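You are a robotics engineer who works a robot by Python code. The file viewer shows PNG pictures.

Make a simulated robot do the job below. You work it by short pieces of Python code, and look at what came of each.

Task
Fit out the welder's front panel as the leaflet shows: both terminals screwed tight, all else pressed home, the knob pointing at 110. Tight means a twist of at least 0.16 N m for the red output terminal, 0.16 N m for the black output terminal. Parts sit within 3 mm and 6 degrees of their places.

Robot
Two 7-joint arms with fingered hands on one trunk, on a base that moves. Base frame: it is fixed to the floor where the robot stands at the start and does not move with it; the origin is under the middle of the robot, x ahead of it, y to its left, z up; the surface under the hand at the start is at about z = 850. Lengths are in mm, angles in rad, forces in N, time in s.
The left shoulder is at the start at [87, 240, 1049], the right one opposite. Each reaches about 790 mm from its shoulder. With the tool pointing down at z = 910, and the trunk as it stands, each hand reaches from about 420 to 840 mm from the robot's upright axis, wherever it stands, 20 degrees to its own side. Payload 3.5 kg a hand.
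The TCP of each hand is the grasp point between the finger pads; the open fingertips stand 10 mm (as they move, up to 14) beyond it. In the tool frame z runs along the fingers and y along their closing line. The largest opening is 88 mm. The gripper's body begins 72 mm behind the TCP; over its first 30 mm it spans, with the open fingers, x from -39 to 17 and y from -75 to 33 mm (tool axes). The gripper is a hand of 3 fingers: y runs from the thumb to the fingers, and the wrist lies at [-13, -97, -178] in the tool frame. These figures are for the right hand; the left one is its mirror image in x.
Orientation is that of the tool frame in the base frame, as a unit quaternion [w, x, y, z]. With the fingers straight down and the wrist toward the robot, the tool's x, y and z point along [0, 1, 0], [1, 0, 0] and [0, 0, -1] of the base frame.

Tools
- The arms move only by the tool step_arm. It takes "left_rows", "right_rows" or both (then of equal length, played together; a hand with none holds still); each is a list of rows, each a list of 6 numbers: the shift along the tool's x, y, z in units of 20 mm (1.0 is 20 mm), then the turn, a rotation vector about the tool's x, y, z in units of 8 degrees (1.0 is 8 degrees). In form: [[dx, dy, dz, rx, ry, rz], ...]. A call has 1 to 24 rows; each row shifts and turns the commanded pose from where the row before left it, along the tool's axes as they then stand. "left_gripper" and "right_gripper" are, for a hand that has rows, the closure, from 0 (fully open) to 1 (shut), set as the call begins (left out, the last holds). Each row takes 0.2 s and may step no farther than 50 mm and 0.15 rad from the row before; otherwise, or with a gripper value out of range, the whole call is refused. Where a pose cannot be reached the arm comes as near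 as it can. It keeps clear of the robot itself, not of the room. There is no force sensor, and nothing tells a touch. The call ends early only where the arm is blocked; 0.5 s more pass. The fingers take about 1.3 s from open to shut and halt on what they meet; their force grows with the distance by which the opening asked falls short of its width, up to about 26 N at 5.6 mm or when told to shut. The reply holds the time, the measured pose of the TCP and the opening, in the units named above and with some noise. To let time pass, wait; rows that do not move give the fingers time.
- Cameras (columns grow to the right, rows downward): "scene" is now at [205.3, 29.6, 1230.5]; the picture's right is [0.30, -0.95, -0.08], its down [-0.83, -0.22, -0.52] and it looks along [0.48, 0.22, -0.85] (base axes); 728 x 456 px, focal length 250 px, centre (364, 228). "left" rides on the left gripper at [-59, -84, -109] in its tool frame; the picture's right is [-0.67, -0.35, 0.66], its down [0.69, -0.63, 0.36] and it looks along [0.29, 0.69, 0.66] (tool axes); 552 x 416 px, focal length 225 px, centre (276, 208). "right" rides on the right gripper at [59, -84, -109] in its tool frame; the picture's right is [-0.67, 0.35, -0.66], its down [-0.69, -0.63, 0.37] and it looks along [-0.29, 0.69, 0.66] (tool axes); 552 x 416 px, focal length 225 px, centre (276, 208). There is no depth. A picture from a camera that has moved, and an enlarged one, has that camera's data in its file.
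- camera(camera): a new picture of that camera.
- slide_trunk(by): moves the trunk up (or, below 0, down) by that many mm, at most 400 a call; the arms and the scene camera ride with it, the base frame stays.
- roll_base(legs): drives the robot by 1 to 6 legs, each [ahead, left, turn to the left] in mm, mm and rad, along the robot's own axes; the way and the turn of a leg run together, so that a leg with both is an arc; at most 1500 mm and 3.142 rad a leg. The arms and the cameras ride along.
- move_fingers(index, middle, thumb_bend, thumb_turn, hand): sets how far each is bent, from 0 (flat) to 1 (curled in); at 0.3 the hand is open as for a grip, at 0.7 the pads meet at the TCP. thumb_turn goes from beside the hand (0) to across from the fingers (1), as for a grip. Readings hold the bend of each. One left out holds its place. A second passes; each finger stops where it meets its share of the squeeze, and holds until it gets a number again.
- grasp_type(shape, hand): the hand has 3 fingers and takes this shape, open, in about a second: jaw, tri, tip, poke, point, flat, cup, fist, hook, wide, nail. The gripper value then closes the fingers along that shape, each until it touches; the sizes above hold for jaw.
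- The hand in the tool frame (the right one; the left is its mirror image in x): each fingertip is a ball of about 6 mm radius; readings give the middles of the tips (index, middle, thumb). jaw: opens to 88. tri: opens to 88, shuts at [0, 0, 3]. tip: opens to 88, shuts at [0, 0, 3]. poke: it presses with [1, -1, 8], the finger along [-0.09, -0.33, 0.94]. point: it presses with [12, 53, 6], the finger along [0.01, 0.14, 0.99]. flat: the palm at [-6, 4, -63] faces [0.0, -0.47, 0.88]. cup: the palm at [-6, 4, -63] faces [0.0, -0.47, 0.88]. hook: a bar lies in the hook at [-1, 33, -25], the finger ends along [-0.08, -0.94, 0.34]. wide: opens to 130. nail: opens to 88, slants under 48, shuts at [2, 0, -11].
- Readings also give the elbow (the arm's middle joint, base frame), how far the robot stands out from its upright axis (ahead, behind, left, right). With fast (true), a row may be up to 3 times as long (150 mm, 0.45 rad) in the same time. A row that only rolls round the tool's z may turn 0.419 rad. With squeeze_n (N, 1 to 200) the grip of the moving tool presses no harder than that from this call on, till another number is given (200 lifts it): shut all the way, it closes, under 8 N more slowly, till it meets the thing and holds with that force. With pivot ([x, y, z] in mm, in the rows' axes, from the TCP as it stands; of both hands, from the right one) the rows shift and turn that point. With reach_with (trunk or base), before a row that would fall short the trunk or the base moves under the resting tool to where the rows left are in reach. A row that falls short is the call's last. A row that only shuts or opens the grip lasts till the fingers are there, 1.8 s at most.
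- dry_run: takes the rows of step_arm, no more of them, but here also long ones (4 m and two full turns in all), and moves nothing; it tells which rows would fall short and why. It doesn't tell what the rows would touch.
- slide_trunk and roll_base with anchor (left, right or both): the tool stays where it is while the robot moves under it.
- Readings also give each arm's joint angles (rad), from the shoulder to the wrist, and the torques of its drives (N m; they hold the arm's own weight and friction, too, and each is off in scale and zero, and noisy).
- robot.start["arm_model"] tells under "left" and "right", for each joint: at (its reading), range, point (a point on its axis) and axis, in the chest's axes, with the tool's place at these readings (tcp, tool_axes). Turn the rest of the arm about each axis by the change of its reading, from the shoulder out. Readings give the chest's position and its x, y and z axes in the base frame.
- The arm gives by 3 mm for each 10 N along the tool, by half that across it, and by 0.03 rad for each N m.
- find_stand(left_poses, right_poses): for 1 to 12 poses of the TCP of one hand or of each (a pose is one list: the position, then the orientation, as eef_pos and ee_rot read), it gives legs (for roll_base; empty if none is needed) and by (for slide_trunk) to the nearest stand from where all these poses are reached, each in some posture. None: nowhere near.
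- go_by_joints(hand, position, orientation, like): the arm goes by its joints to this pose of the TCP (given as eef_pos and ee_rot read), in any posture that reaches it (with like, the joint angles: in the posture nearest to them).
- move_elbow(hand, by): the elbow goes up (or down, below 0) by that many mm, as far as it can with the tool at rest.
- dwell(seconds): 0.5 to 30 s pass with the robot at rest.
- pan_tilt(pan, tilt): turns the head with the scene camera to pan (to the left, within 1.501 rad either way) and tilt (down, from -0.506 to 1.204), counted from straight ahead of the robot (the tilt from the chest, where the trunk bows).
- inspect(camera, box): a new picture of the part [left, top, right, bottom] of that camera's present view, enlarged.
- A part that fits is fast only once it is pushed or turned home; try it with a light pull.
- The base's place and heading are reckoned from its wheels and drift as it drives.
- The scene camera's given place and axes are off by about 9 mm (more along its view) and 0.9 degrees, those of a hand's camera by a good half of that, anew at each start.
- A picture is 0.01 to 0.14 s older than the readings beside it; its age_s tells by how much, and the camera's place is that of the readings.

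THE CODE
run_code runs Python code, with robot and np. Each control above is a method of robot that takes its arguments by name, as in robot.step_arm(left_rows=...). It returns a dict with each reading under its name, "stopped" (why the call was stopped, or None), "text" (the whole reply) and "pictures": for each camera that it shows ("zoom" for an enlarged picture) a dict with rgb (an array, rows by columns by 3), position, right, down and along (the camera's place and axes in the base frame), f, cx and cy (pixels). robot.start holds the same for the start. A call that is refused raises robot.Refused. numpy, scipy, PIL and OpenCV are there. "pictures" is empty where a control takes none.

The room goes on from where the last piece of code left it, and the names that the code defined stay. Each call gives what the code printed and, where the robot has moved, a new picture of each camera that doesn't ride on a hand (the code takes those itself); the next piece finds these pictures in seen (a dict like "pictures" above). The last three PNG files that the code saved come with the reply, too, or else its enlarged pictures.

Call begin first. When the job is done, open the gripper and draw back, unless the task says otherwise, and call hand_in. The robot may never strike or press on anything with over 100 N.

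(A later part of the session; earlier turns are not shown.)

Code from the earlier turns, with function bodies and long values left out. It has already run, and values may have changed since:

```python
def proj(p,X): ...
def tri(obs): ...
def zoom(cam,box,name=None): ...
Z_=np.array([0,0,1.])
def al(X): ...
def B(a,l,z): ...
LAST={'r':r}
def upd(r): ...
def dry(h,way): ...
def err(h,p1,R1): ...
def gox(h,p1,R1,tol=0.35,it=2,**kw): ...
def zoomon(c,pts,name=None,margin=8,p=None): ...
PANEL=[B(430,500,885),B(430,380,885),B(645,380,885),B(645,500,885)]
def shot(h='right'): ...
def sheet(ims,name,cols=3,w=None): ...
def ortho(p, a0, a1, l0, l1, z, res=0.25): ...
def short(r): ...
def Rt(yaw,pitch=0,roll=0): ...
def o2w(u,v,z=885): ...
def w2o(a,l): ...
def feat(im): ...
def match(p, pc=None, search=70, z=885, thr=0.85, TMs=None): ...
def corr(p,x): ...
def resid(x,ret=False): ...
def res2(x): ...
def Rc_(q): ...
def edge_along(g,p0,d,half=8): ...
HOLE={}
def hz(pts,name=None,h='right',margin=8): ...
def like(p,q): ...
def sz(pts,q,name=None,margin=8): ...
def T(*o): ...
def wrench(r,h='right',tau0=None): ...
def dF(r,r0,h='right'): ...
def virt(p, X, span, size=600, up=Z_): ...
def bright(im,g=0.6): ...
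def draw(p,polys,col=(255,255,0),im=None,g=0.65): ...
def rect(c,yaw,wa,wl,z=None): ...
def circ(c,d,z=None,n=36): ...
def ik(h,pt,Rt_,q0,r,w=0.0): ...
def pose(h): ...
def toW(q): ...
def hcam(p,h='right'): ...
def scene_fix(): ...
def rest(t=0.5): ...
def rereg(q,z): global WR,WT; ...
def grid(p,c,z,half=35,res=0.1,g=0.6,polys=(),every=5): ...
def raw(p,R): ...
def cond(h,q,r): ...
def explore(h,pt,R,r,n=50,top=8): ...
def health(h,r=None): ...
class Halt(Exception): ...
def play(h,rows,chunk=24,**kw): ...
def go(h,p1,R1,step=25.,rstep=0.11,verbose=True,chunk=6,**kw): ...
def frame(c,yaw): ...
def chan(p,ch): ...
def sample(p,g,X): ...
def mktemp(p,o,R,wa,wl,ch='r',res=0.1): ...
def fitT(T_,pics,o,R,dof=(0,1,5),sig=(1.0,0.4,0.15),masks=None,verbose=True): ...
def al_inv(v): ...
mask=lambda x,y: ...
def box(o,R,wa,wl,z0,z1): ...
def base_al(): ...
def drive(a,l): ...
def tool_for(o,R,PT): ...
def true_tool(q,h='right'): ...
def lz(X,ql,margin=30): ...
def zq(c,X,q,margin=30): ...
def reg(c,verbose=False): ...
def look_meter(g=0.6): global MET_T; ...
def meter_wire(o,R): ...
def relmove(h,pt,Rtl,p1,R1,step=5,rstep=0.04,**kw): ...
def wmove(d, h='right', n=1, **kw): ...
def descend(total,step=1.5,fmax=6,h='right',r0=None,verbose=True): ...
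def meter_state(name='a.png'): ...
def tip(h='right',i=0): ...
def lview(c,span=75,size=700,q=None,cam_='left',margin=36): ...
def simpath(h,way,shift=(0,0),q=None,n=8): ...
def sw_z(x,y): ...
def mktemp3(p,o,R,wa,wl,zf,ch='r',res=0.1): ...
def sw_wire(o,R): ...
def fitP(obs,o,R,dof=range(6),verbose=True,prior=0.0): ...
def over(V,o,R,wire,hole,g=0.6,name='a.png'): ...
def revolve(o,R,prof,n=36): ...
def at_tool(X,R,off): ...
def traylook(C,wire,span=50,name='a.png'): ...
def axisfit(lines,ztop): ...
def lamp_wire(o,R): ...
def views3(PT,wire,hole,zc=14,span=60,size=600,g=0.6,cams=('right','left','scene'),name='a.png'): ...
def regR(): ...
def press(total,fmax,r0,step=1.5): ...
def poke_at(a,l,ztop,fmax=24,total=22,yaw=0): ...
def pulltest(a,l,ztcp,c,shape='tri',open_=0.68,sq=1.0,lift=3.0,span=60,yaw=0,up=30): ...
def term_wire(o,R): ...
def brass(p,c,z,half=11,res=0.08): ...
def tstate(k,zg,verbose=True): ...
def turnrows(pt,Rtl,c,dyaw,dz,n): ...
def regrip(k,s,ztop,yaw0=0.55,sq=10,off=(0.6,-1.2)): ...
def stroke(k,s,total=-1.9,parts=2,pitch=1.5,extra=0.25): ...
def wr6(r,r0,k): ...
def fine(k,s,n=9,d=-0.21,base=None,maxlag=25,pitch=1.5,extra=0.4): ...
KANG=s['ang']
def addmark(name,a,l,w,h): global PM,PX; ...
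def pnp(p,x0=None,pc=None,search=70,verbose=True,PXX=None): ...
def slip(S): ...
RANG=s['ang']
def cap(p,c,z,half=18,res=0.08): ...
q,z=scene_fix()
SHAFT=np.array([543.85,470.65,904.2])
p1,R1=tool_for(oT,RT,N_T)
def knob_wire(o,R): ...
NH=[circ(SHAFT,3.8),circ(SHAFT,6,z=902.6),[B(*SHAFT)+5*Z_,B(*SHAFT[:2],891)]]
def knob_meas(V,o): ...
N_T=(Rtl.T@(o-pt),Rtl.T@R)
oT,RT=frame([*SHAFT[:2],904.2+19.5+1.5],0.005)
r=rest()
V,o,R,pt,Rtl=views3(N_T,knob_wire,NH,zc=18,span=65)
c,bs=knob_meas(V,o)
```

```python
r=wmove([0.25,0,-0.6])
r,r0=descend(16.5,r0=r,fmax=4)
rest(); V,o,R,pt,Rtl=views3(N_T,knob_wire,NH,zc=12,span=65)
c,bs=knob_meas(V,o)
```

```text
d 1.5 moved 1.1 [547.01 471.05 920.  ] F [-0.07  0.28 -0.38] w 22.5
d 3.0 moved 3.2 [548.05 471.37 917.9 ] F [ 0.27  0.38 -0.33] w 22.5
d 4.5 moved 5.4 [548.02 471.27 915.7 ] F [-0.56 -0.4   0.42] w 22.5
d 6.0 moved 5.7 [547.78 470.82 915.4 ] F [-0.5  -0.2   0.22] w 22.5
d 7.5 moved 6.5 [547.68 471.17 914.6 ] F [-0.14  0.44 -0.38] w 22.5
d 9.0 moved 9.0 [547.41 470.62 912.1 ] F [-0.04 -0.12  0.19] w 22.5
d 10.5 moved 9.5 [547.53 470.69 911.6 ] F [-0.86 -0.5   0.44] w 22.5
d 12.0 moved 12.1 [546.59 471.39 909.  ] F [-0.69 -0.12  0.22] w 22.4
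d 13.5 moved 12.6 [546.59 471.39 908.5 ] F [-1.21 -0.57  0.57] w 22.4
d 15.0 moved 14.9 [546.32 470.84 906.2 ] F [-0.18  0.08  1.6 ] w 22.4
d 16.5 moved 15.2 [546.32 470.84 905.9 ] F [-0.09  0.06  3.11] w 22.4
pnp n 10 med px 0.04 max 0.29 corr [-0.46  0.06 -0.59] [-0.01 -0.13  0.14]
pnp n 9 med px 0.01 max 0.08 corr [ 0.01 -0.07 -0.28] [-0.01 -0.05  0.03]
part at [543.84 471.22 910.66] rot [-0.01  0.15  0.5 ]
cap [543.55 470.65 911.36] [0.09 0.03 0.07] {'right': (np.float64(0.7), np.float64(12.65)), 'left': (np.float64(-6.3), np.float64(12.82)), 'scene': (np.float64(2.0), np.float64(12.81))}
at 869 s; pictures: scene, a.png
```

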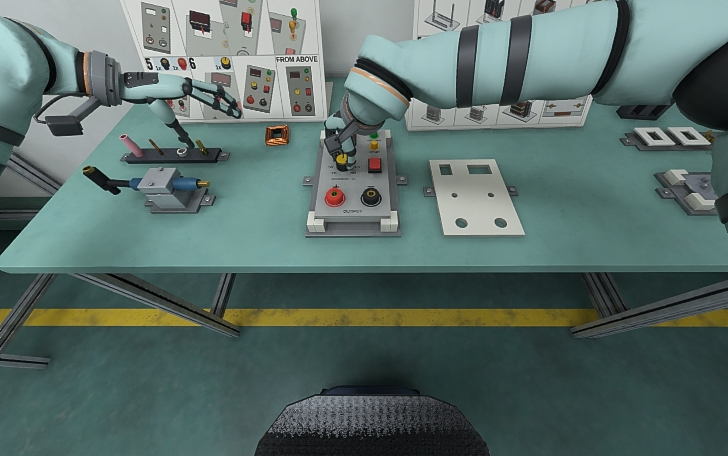

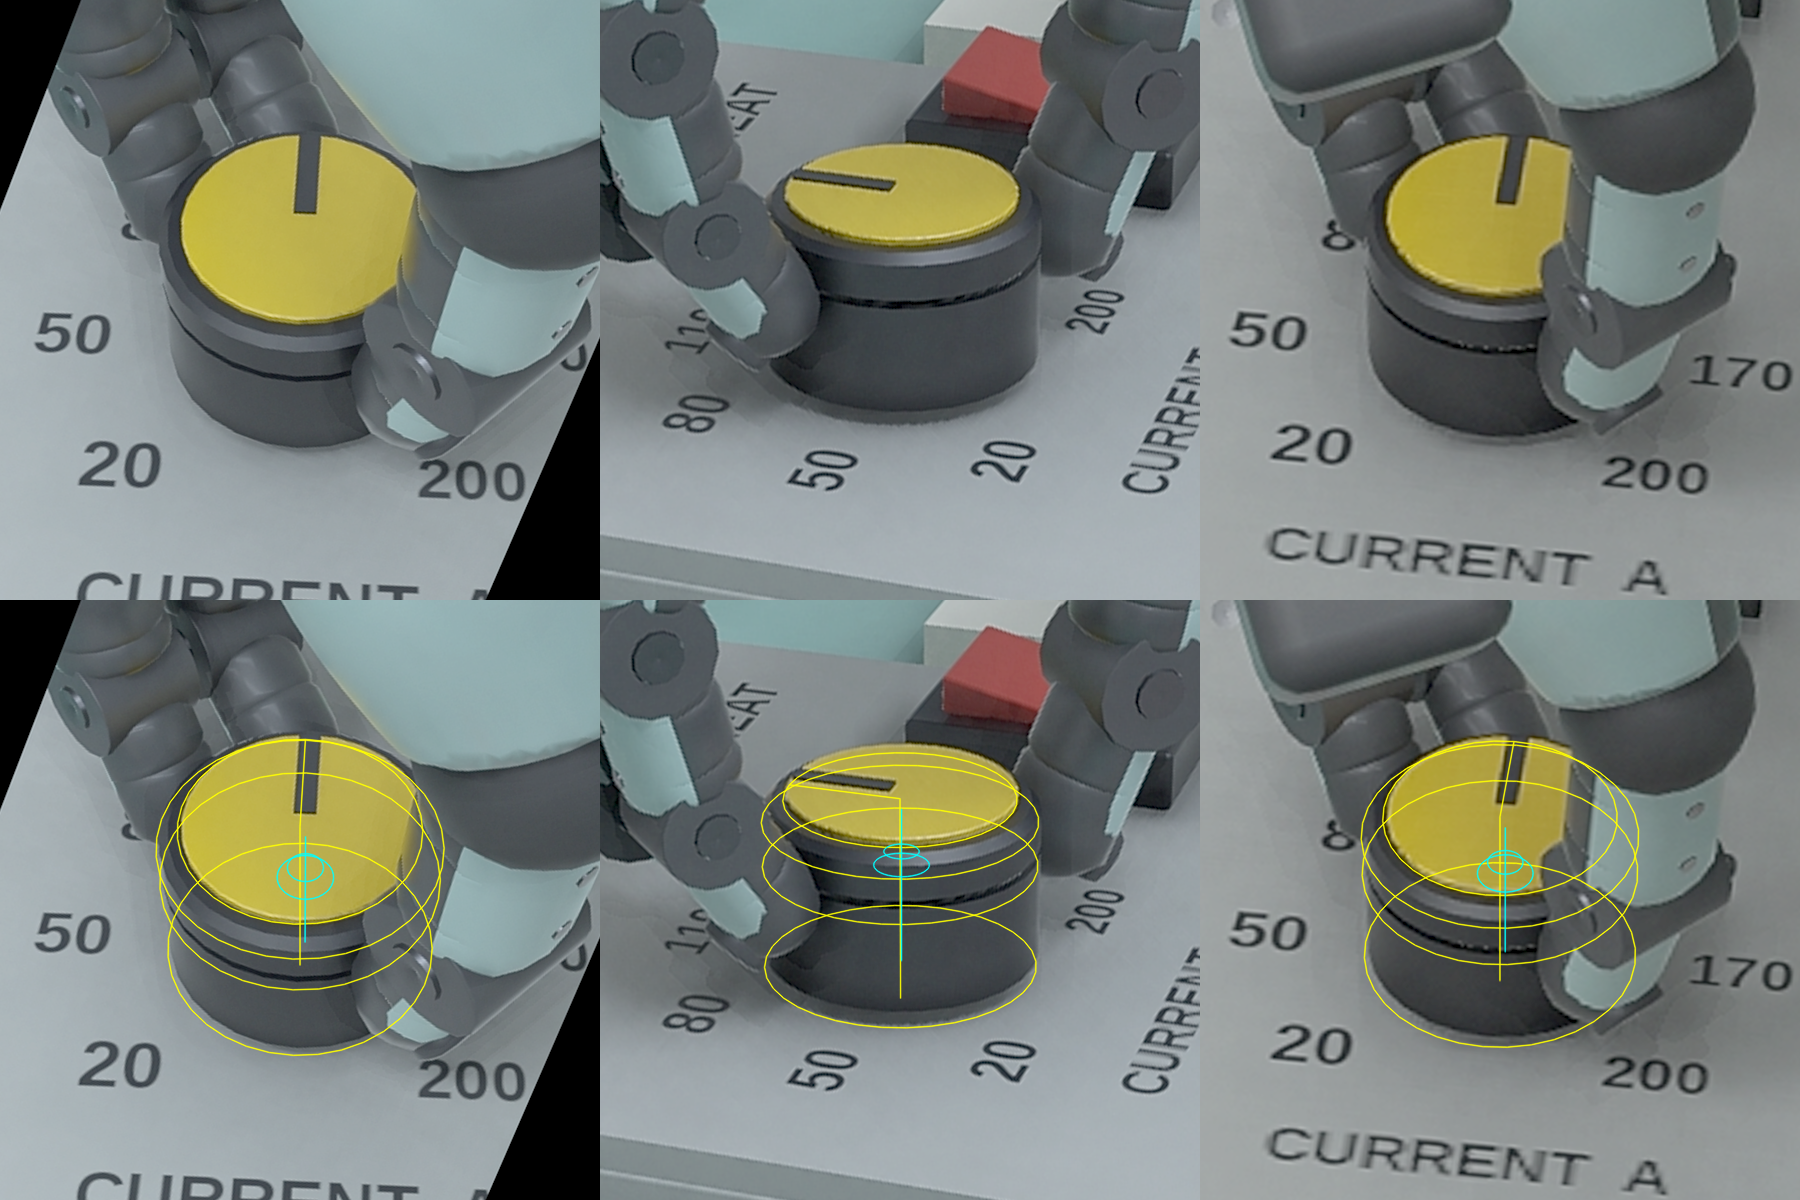

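```python
r,r0=descend(3,r0=r0,fmax=8)
r=wmove([0,0,3],n=2)
r=play('right',[[0]*6],grip=0.52); print(r['right_width'])
r=wmove([0,0,50],n=4)
r=upd(robot.grasp_type(shape='poke',hand='right')); rest(1.0)
def knob_now():
    X=B(*SHAFT[:2],911); V={}
    for k in ('right','left','scene'): V[k]=virt(zq(k,X,reg(k),dict(right=45,left=28,scene=20)[k]),X,60,500)
    return knob_meas(V,X),V
(c,bs),V0=knob_now()
assert abs(bs['right']['ang'])<3
d=poke_at(SHAFT[0]-1,SHAFT[1],911.4,fmax=24,yaw=0.3); rest()
r=wmove([0,0,12],n=3); r=wmove([0,0,38],n=2); rest()
(c,bs),V1=knob_now()
sheet([bright(w['rgb']) for w in list(V0.values())+list(V1.values())],'a.png')
```

```text
d 1.5 moved -0.7 [546.28 470.34 906.6 ] F [-0.53 -0.61  7.55] w 22.4
d 3.0 moved 0.7 [546.92 471.08 905.2 ] F [1.81 1.38 7.63] w 22.8
40.9
cap [543.68 470.75 911.17] [0.07 0.07 0.  ] {'right': (np.float64(0.1), np.float64(12.63)), 'left': (np.float64(-10.8), np.float64(13.21)), 'scene': (np.float64(0.8), np.float64(12.77))}
go [545.1 468.5 931.7] err [0.53 0.35 0.6 ] [-0.08  0.08 -0.14] w 0.0 t 878.1
tip true [542.3  471.5  929.97] [2.6 0.1 1.8]
d 1.5 tip [544.11 471.   918.1 ] F [-0.53 -0.88  0.75]
d 3.0 tip [543.9 469.6 917.2] F [-0.05 -0.29  0.79]
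d 4.5 tip [544.98 469.39 916.41] F [1.41 0.29 5.99]
d 6.0 tip [544.71 469.88 916.91] F [1.87 2.21 8.18]
d 7.5 tip [539.18 469.19 917.38] F [ 1.38 -0.26  3.43]
cap [543.71 470.76 911.17] [0.07 0.07 0.01] {'right': (np.float64(-0.6), np.float64(12.62)), 'left': (np.float64(-10.8), np.float64(13.2)), 'scene': (np.float64(0.5), np.float64(12.77))}
at 886 s; pictures: scene, a.png
```

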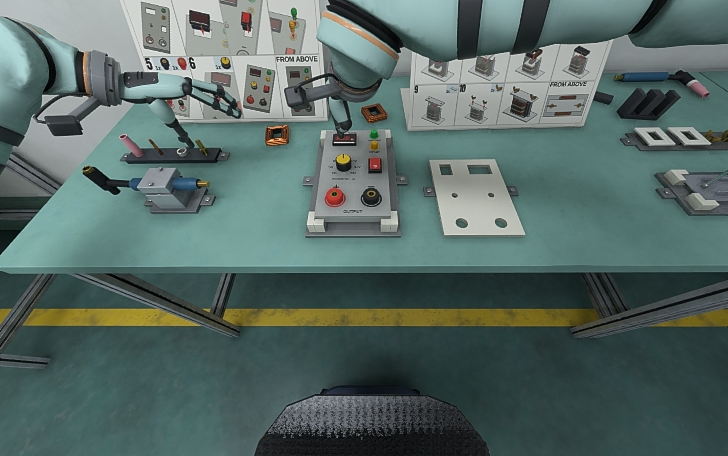

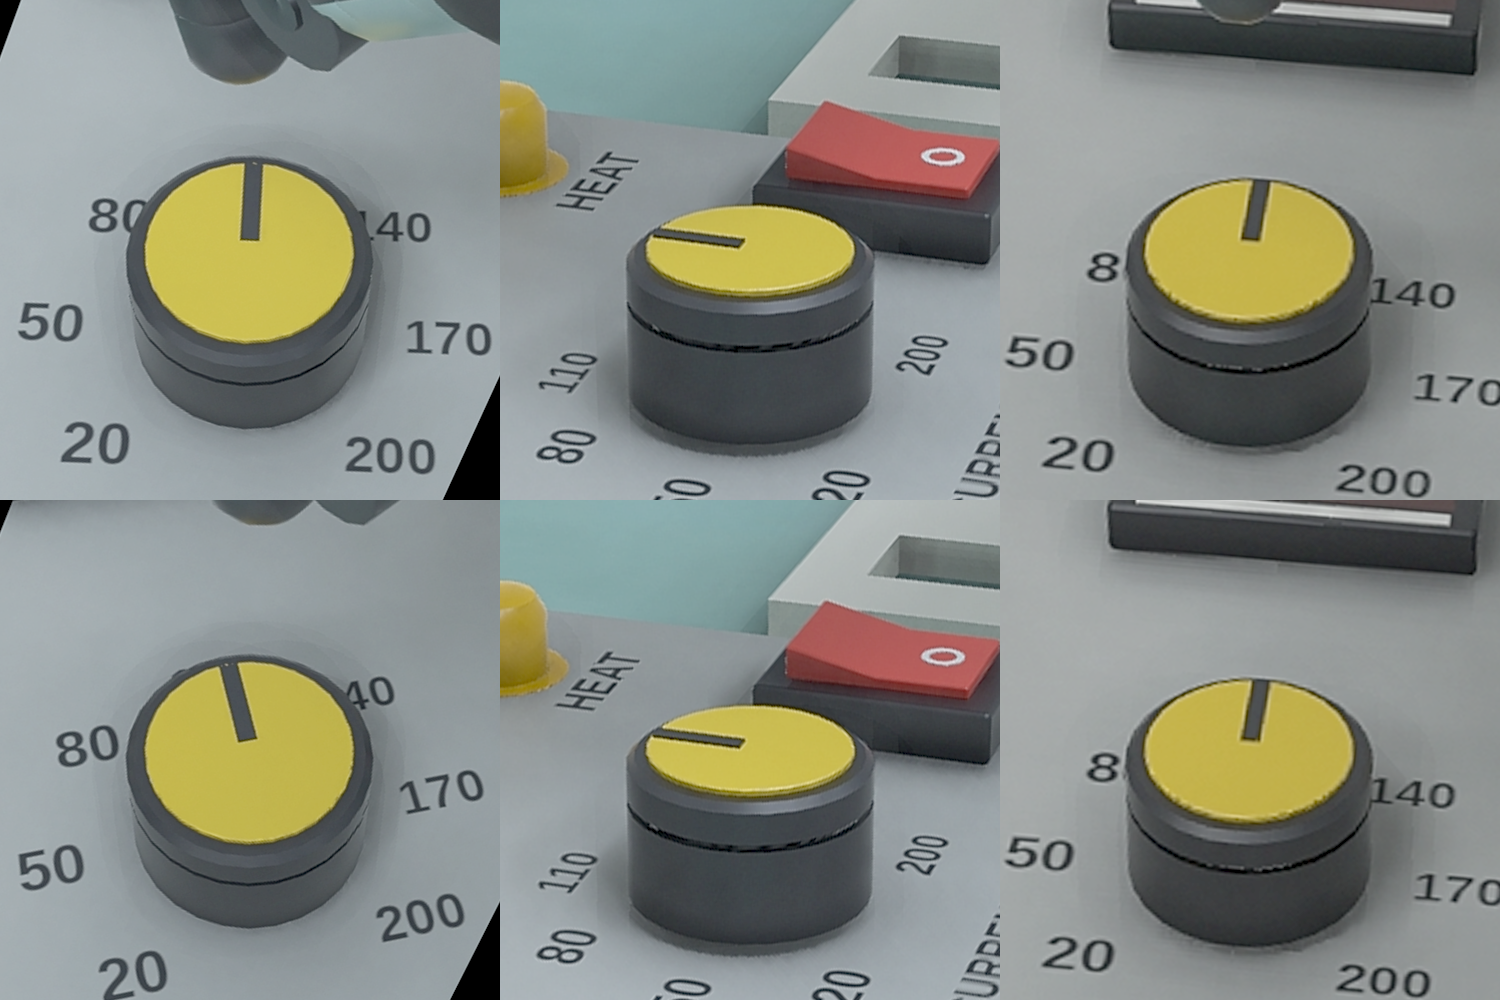

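```python
r=upd(robot.grasp_type(shape='poke',hand='right')); r=rest(1.0); print(r['right_fingertips'],r['right_bend'])
d=poke_at(SHAFT[0]+1,SHAFT[1],911.4,fmax=22,yaw=0.0); r=rest(); print(r['right_fingertips'],r['right_bend'])
im=bright(lview(B(*SHAFT[:2],920),70,500,margin=30)['rgb'])
r=wmove([0,0,12],n=3); r=wmove([0,0,38],n=2); rest()
(c,bs),V1=knob_now()
sheet([im]+[bright(w['rgb']) for w in list(V1.values())[:2]],'a.png')
```

```text
[[2.5, 0.6, 1.9], [-8.0, -4.5, -38.6], [5.3, -3.9, -34.7]] [0.72, 0.93, 1.0, 1.0]
go [543.53 467.82 932.4 ] err [-0.72 -0.33  1.1 ] [-0.02  0.41  0.08] w 0.0 t 890.0
tip true [543.   470.65 929.6 ] [2.5 0.6 1.9]
d 1.5 tip [547.29 471.14 918.89] F [-0.12  0.03  0.12]
d 3.0 tip [545.21 470.82 917.89] F [ 0.02  0.21 -0.06]
d 4.5 tip [545.52 470.21 917.1 ] F [ 0.32 -1.05  4.27]
d 6.0 tip [545.62 470.19 917.1 ] F [ 0.56 -1.03  6.4 ]
d 7.5 tip [545.09 471.5  916.81] F [ 1.42 -0.5   8.01]
d 9.0 tip [545.11 471.17 915.71] F [ 3.9  -0.14 12.34]
d 10.5 tip [543.23 469.77 915.51] F [ 2.86 -1.15 13.36]
d 12.0 tip [544.86 469.73 916.91] F [ 3.69 -0.4  17.86]
d 13.5 tip [544.86 469.73 916.91] F [ 3.47 -0.73 20.85]
d 15.0 tip [544.22 469.27 915.9 ] F [ 4.63  2.23 23.39]
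[[1.4, -0.9, 1.8], [-8.0, -4.5, -38.6], [5.3, -3.9, -34.7]] [0.71, 0.93, 1.0, 1.0]
cap [543.7  470.76 911.17] [0.07 0.09 0.02] {'right': (np.float64(-1.6), np.float64(12.61)), 'left': (np.float64(-10.6), np.float64(13.16)), 'scene': (np.float64(0.4), np.float64(12.8))}
at 900 s; pictures: scene, a.png
```

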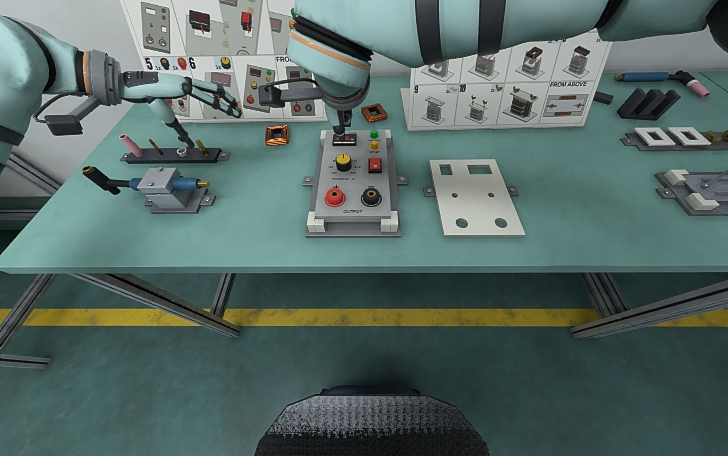

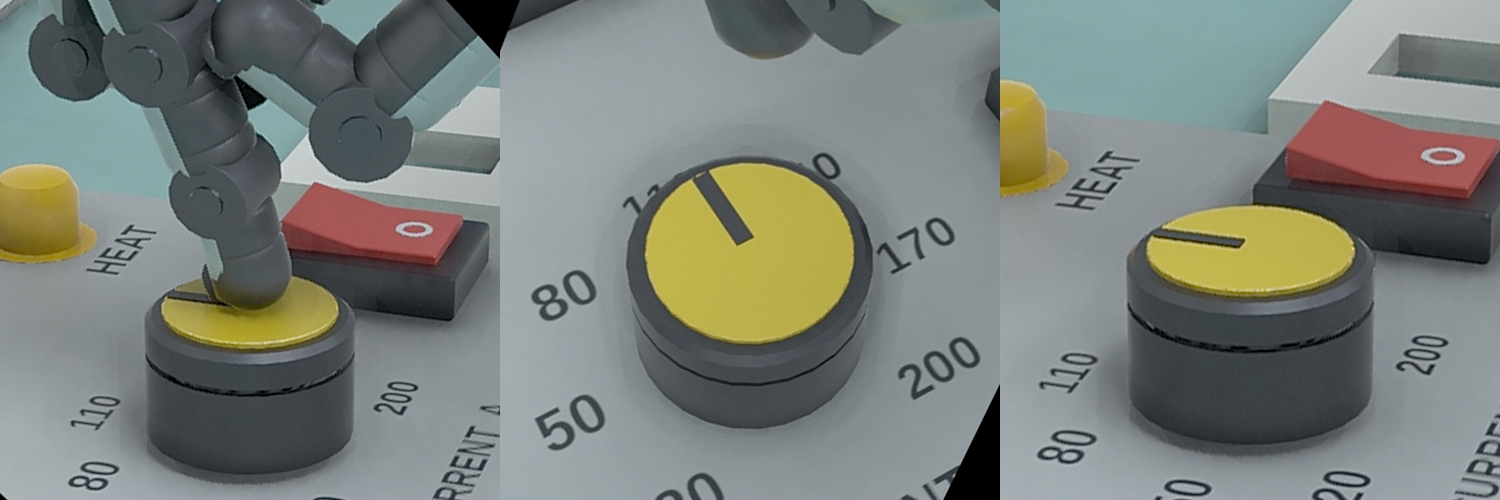

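```python
ims=pulltest(SHAFT[0]+0.8,SHAFT[1],907,B(*SHAFT[:2],902),open_=0.52,yaw=0,span=60,up=60,sq=1.0,lift=3.5)
sheet(ims,'a.png')
(c,bs),V1=knob_now()
```

```text
go [545.64 472.72 933.3 ] err [0.99 2.07 1.3 ] [ 0.25  0.04 -0.33] w 42.0 t 904.5
25.4 [[7.1, 18.0, 3.7], [-7.0, 18.8, 3.0], [0.1, -21.4, 2.7]]
pnp n 9 med px 0.04 max 0.33 corr [ 0.85 -0.26  0.42] [-0.04 -0.18  0.13]
[545.57 469.71 909.2 ] [-0.2  -0.39 -0.71] 25.1
[544.89 469.19 910.4 ] [ 0.26 -0.15 -1.65] 25.0
pnp n 9 med px 0.04 max 0.27 corr [ 0.73 -0.39  0.37] [-0.06 -0.17  0.14]
pnp n 13 med px 0.04 max 0.26 corr [ 0.53 -0.89  0.16] [-0.16 -0.14  0.16]
cap [543.71 470.76 911.16] [0.07 0.08 0.02] {'right': (np.float64(-1.6), np.float64(12.62)), 'left': (np.float64(-11.0), np.float64(13.1)), 'scene': (np.float64(0.6), np.float64(12.78))}
at 916 s; pictures: scene, a.png
```

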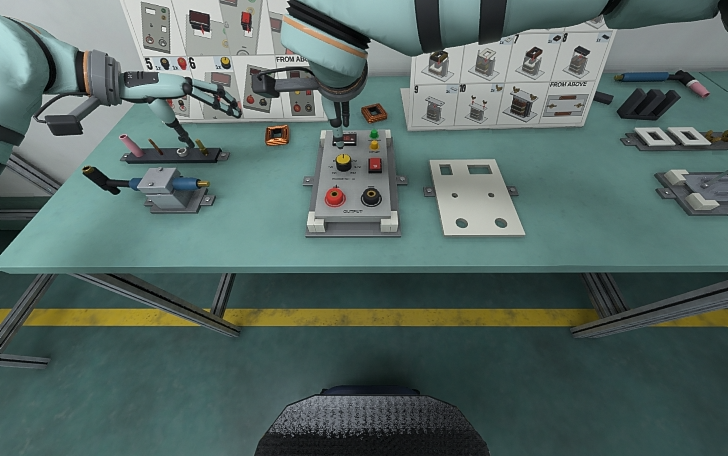

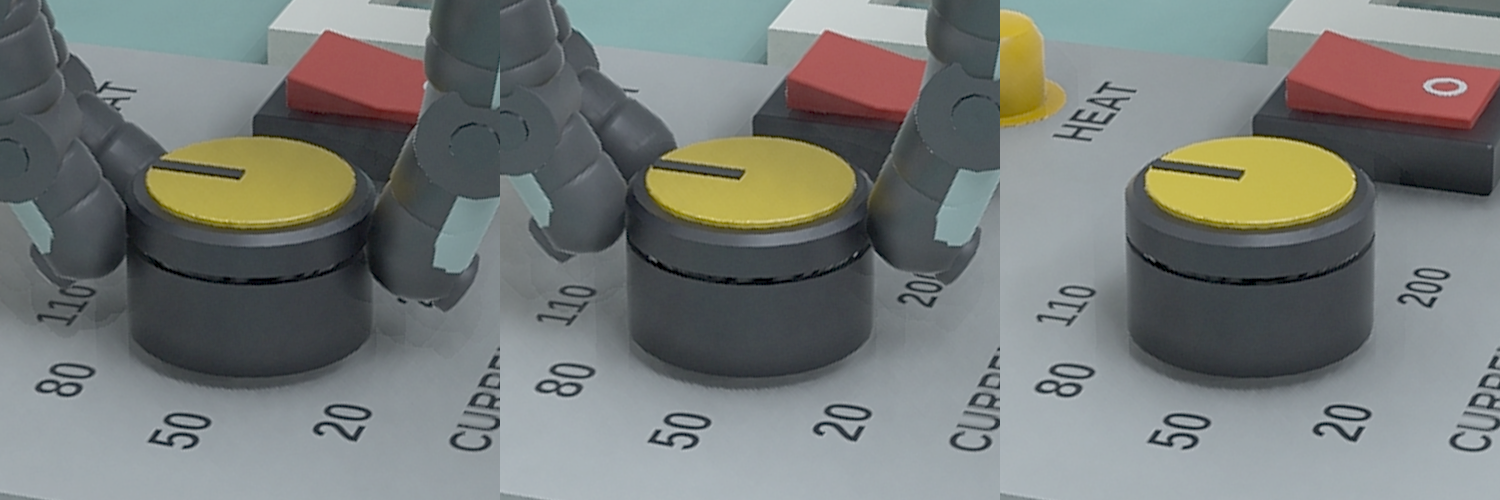

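```python
r=go('right',B(520,400,1010),Rt(0.0),grip=0.0,squeeze_n=200); rest(1.0)
qr=reg('right',True)
for k in 'kr':
    b=brass(zq('right',B(*HOLE[k][:2],904.5),qr,30),HOLE[k],904.5); print(k,b['c'],round(b['ang'],1))
print('angles after tightening',KANG,RANG)
r=go('right',B(460,300,1090),Rt(-0.2))
r=go('left',B(470,700,1080),Rt(-0.9,-0.1)); rest(1.0)
qs=reg('scene',True); p=sz(PANEL,qs,'a.png',margin=22)
pl_=zoom('scene',[215,45,345,125],'b.png')
print(LAST['r']['left_width'],LAST['r']['right_width'])
```

```text
go [ 519.25  401.71 1009.8 ] err [-0.75  1.71 -0.2 ] [0.   0.   0.08] w 87.9 t 916.9 cond 0.38 margin 0.64 roll: [1.745, -0.698]
pnp n 13 med px 0.01 max 0.03 corr [ 0.22 -0.34 -0.13] [-0.02 -0.01  0.  ]
k [464.15 418.45 904.5 ] 13.9
r [463.87 482.42 904.5 ] 14.8
angles after tightening 13.459047634881792 -14.864411882222624
go [ 460.44  298.59 1089.9 ] err [ 0.44 -1.41 -0.1 ] [0.26 0.02 0.06] w 87.9 t 919.6 cond 0.44 margin 0.42 roll: [4.712, -0.873]
go [ 471.82  701.09 1079.4 ] err [ 1.82  1.09 -0.6 ] [-0.08  0.    0.05] w 87.9 t 921.3 cond 0.27 margin 0.40 roll: [0.524, -2.618]
pnp n 10 med px 0.01 max 0.06 corr [-0.05  0.01 -0.03] [ 0.01 -0.04  0.03]
87.9 87.9
at 922 s; pictures: scene, a.png, b.png
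```

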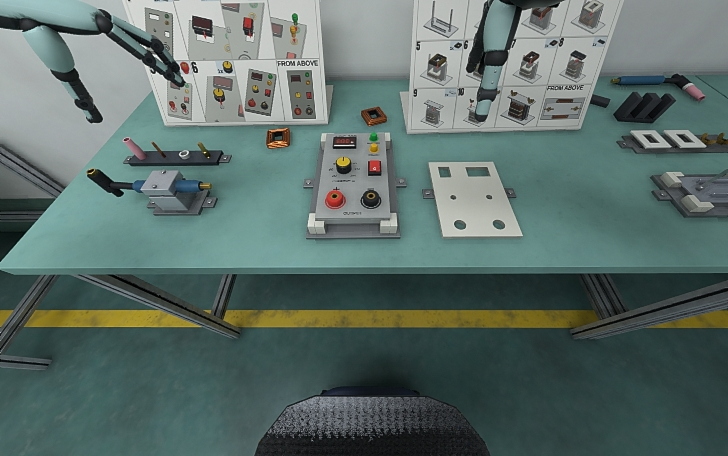

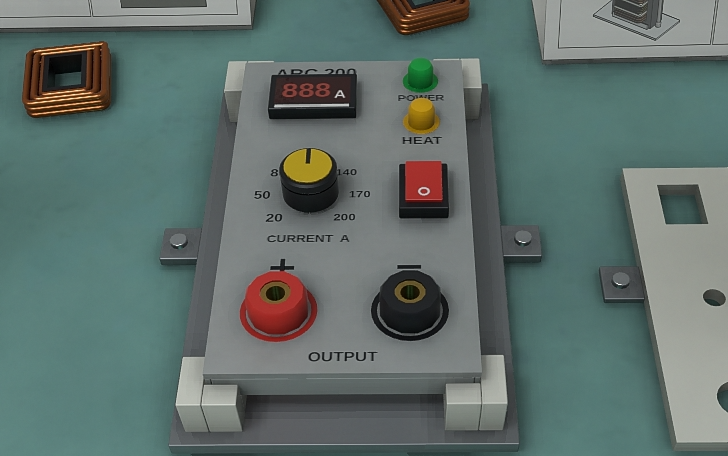

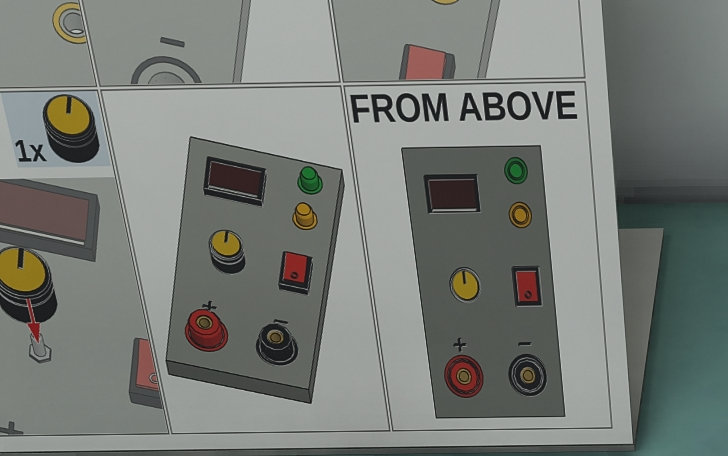

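Request:
hand_in()

```text
Handed in.
```

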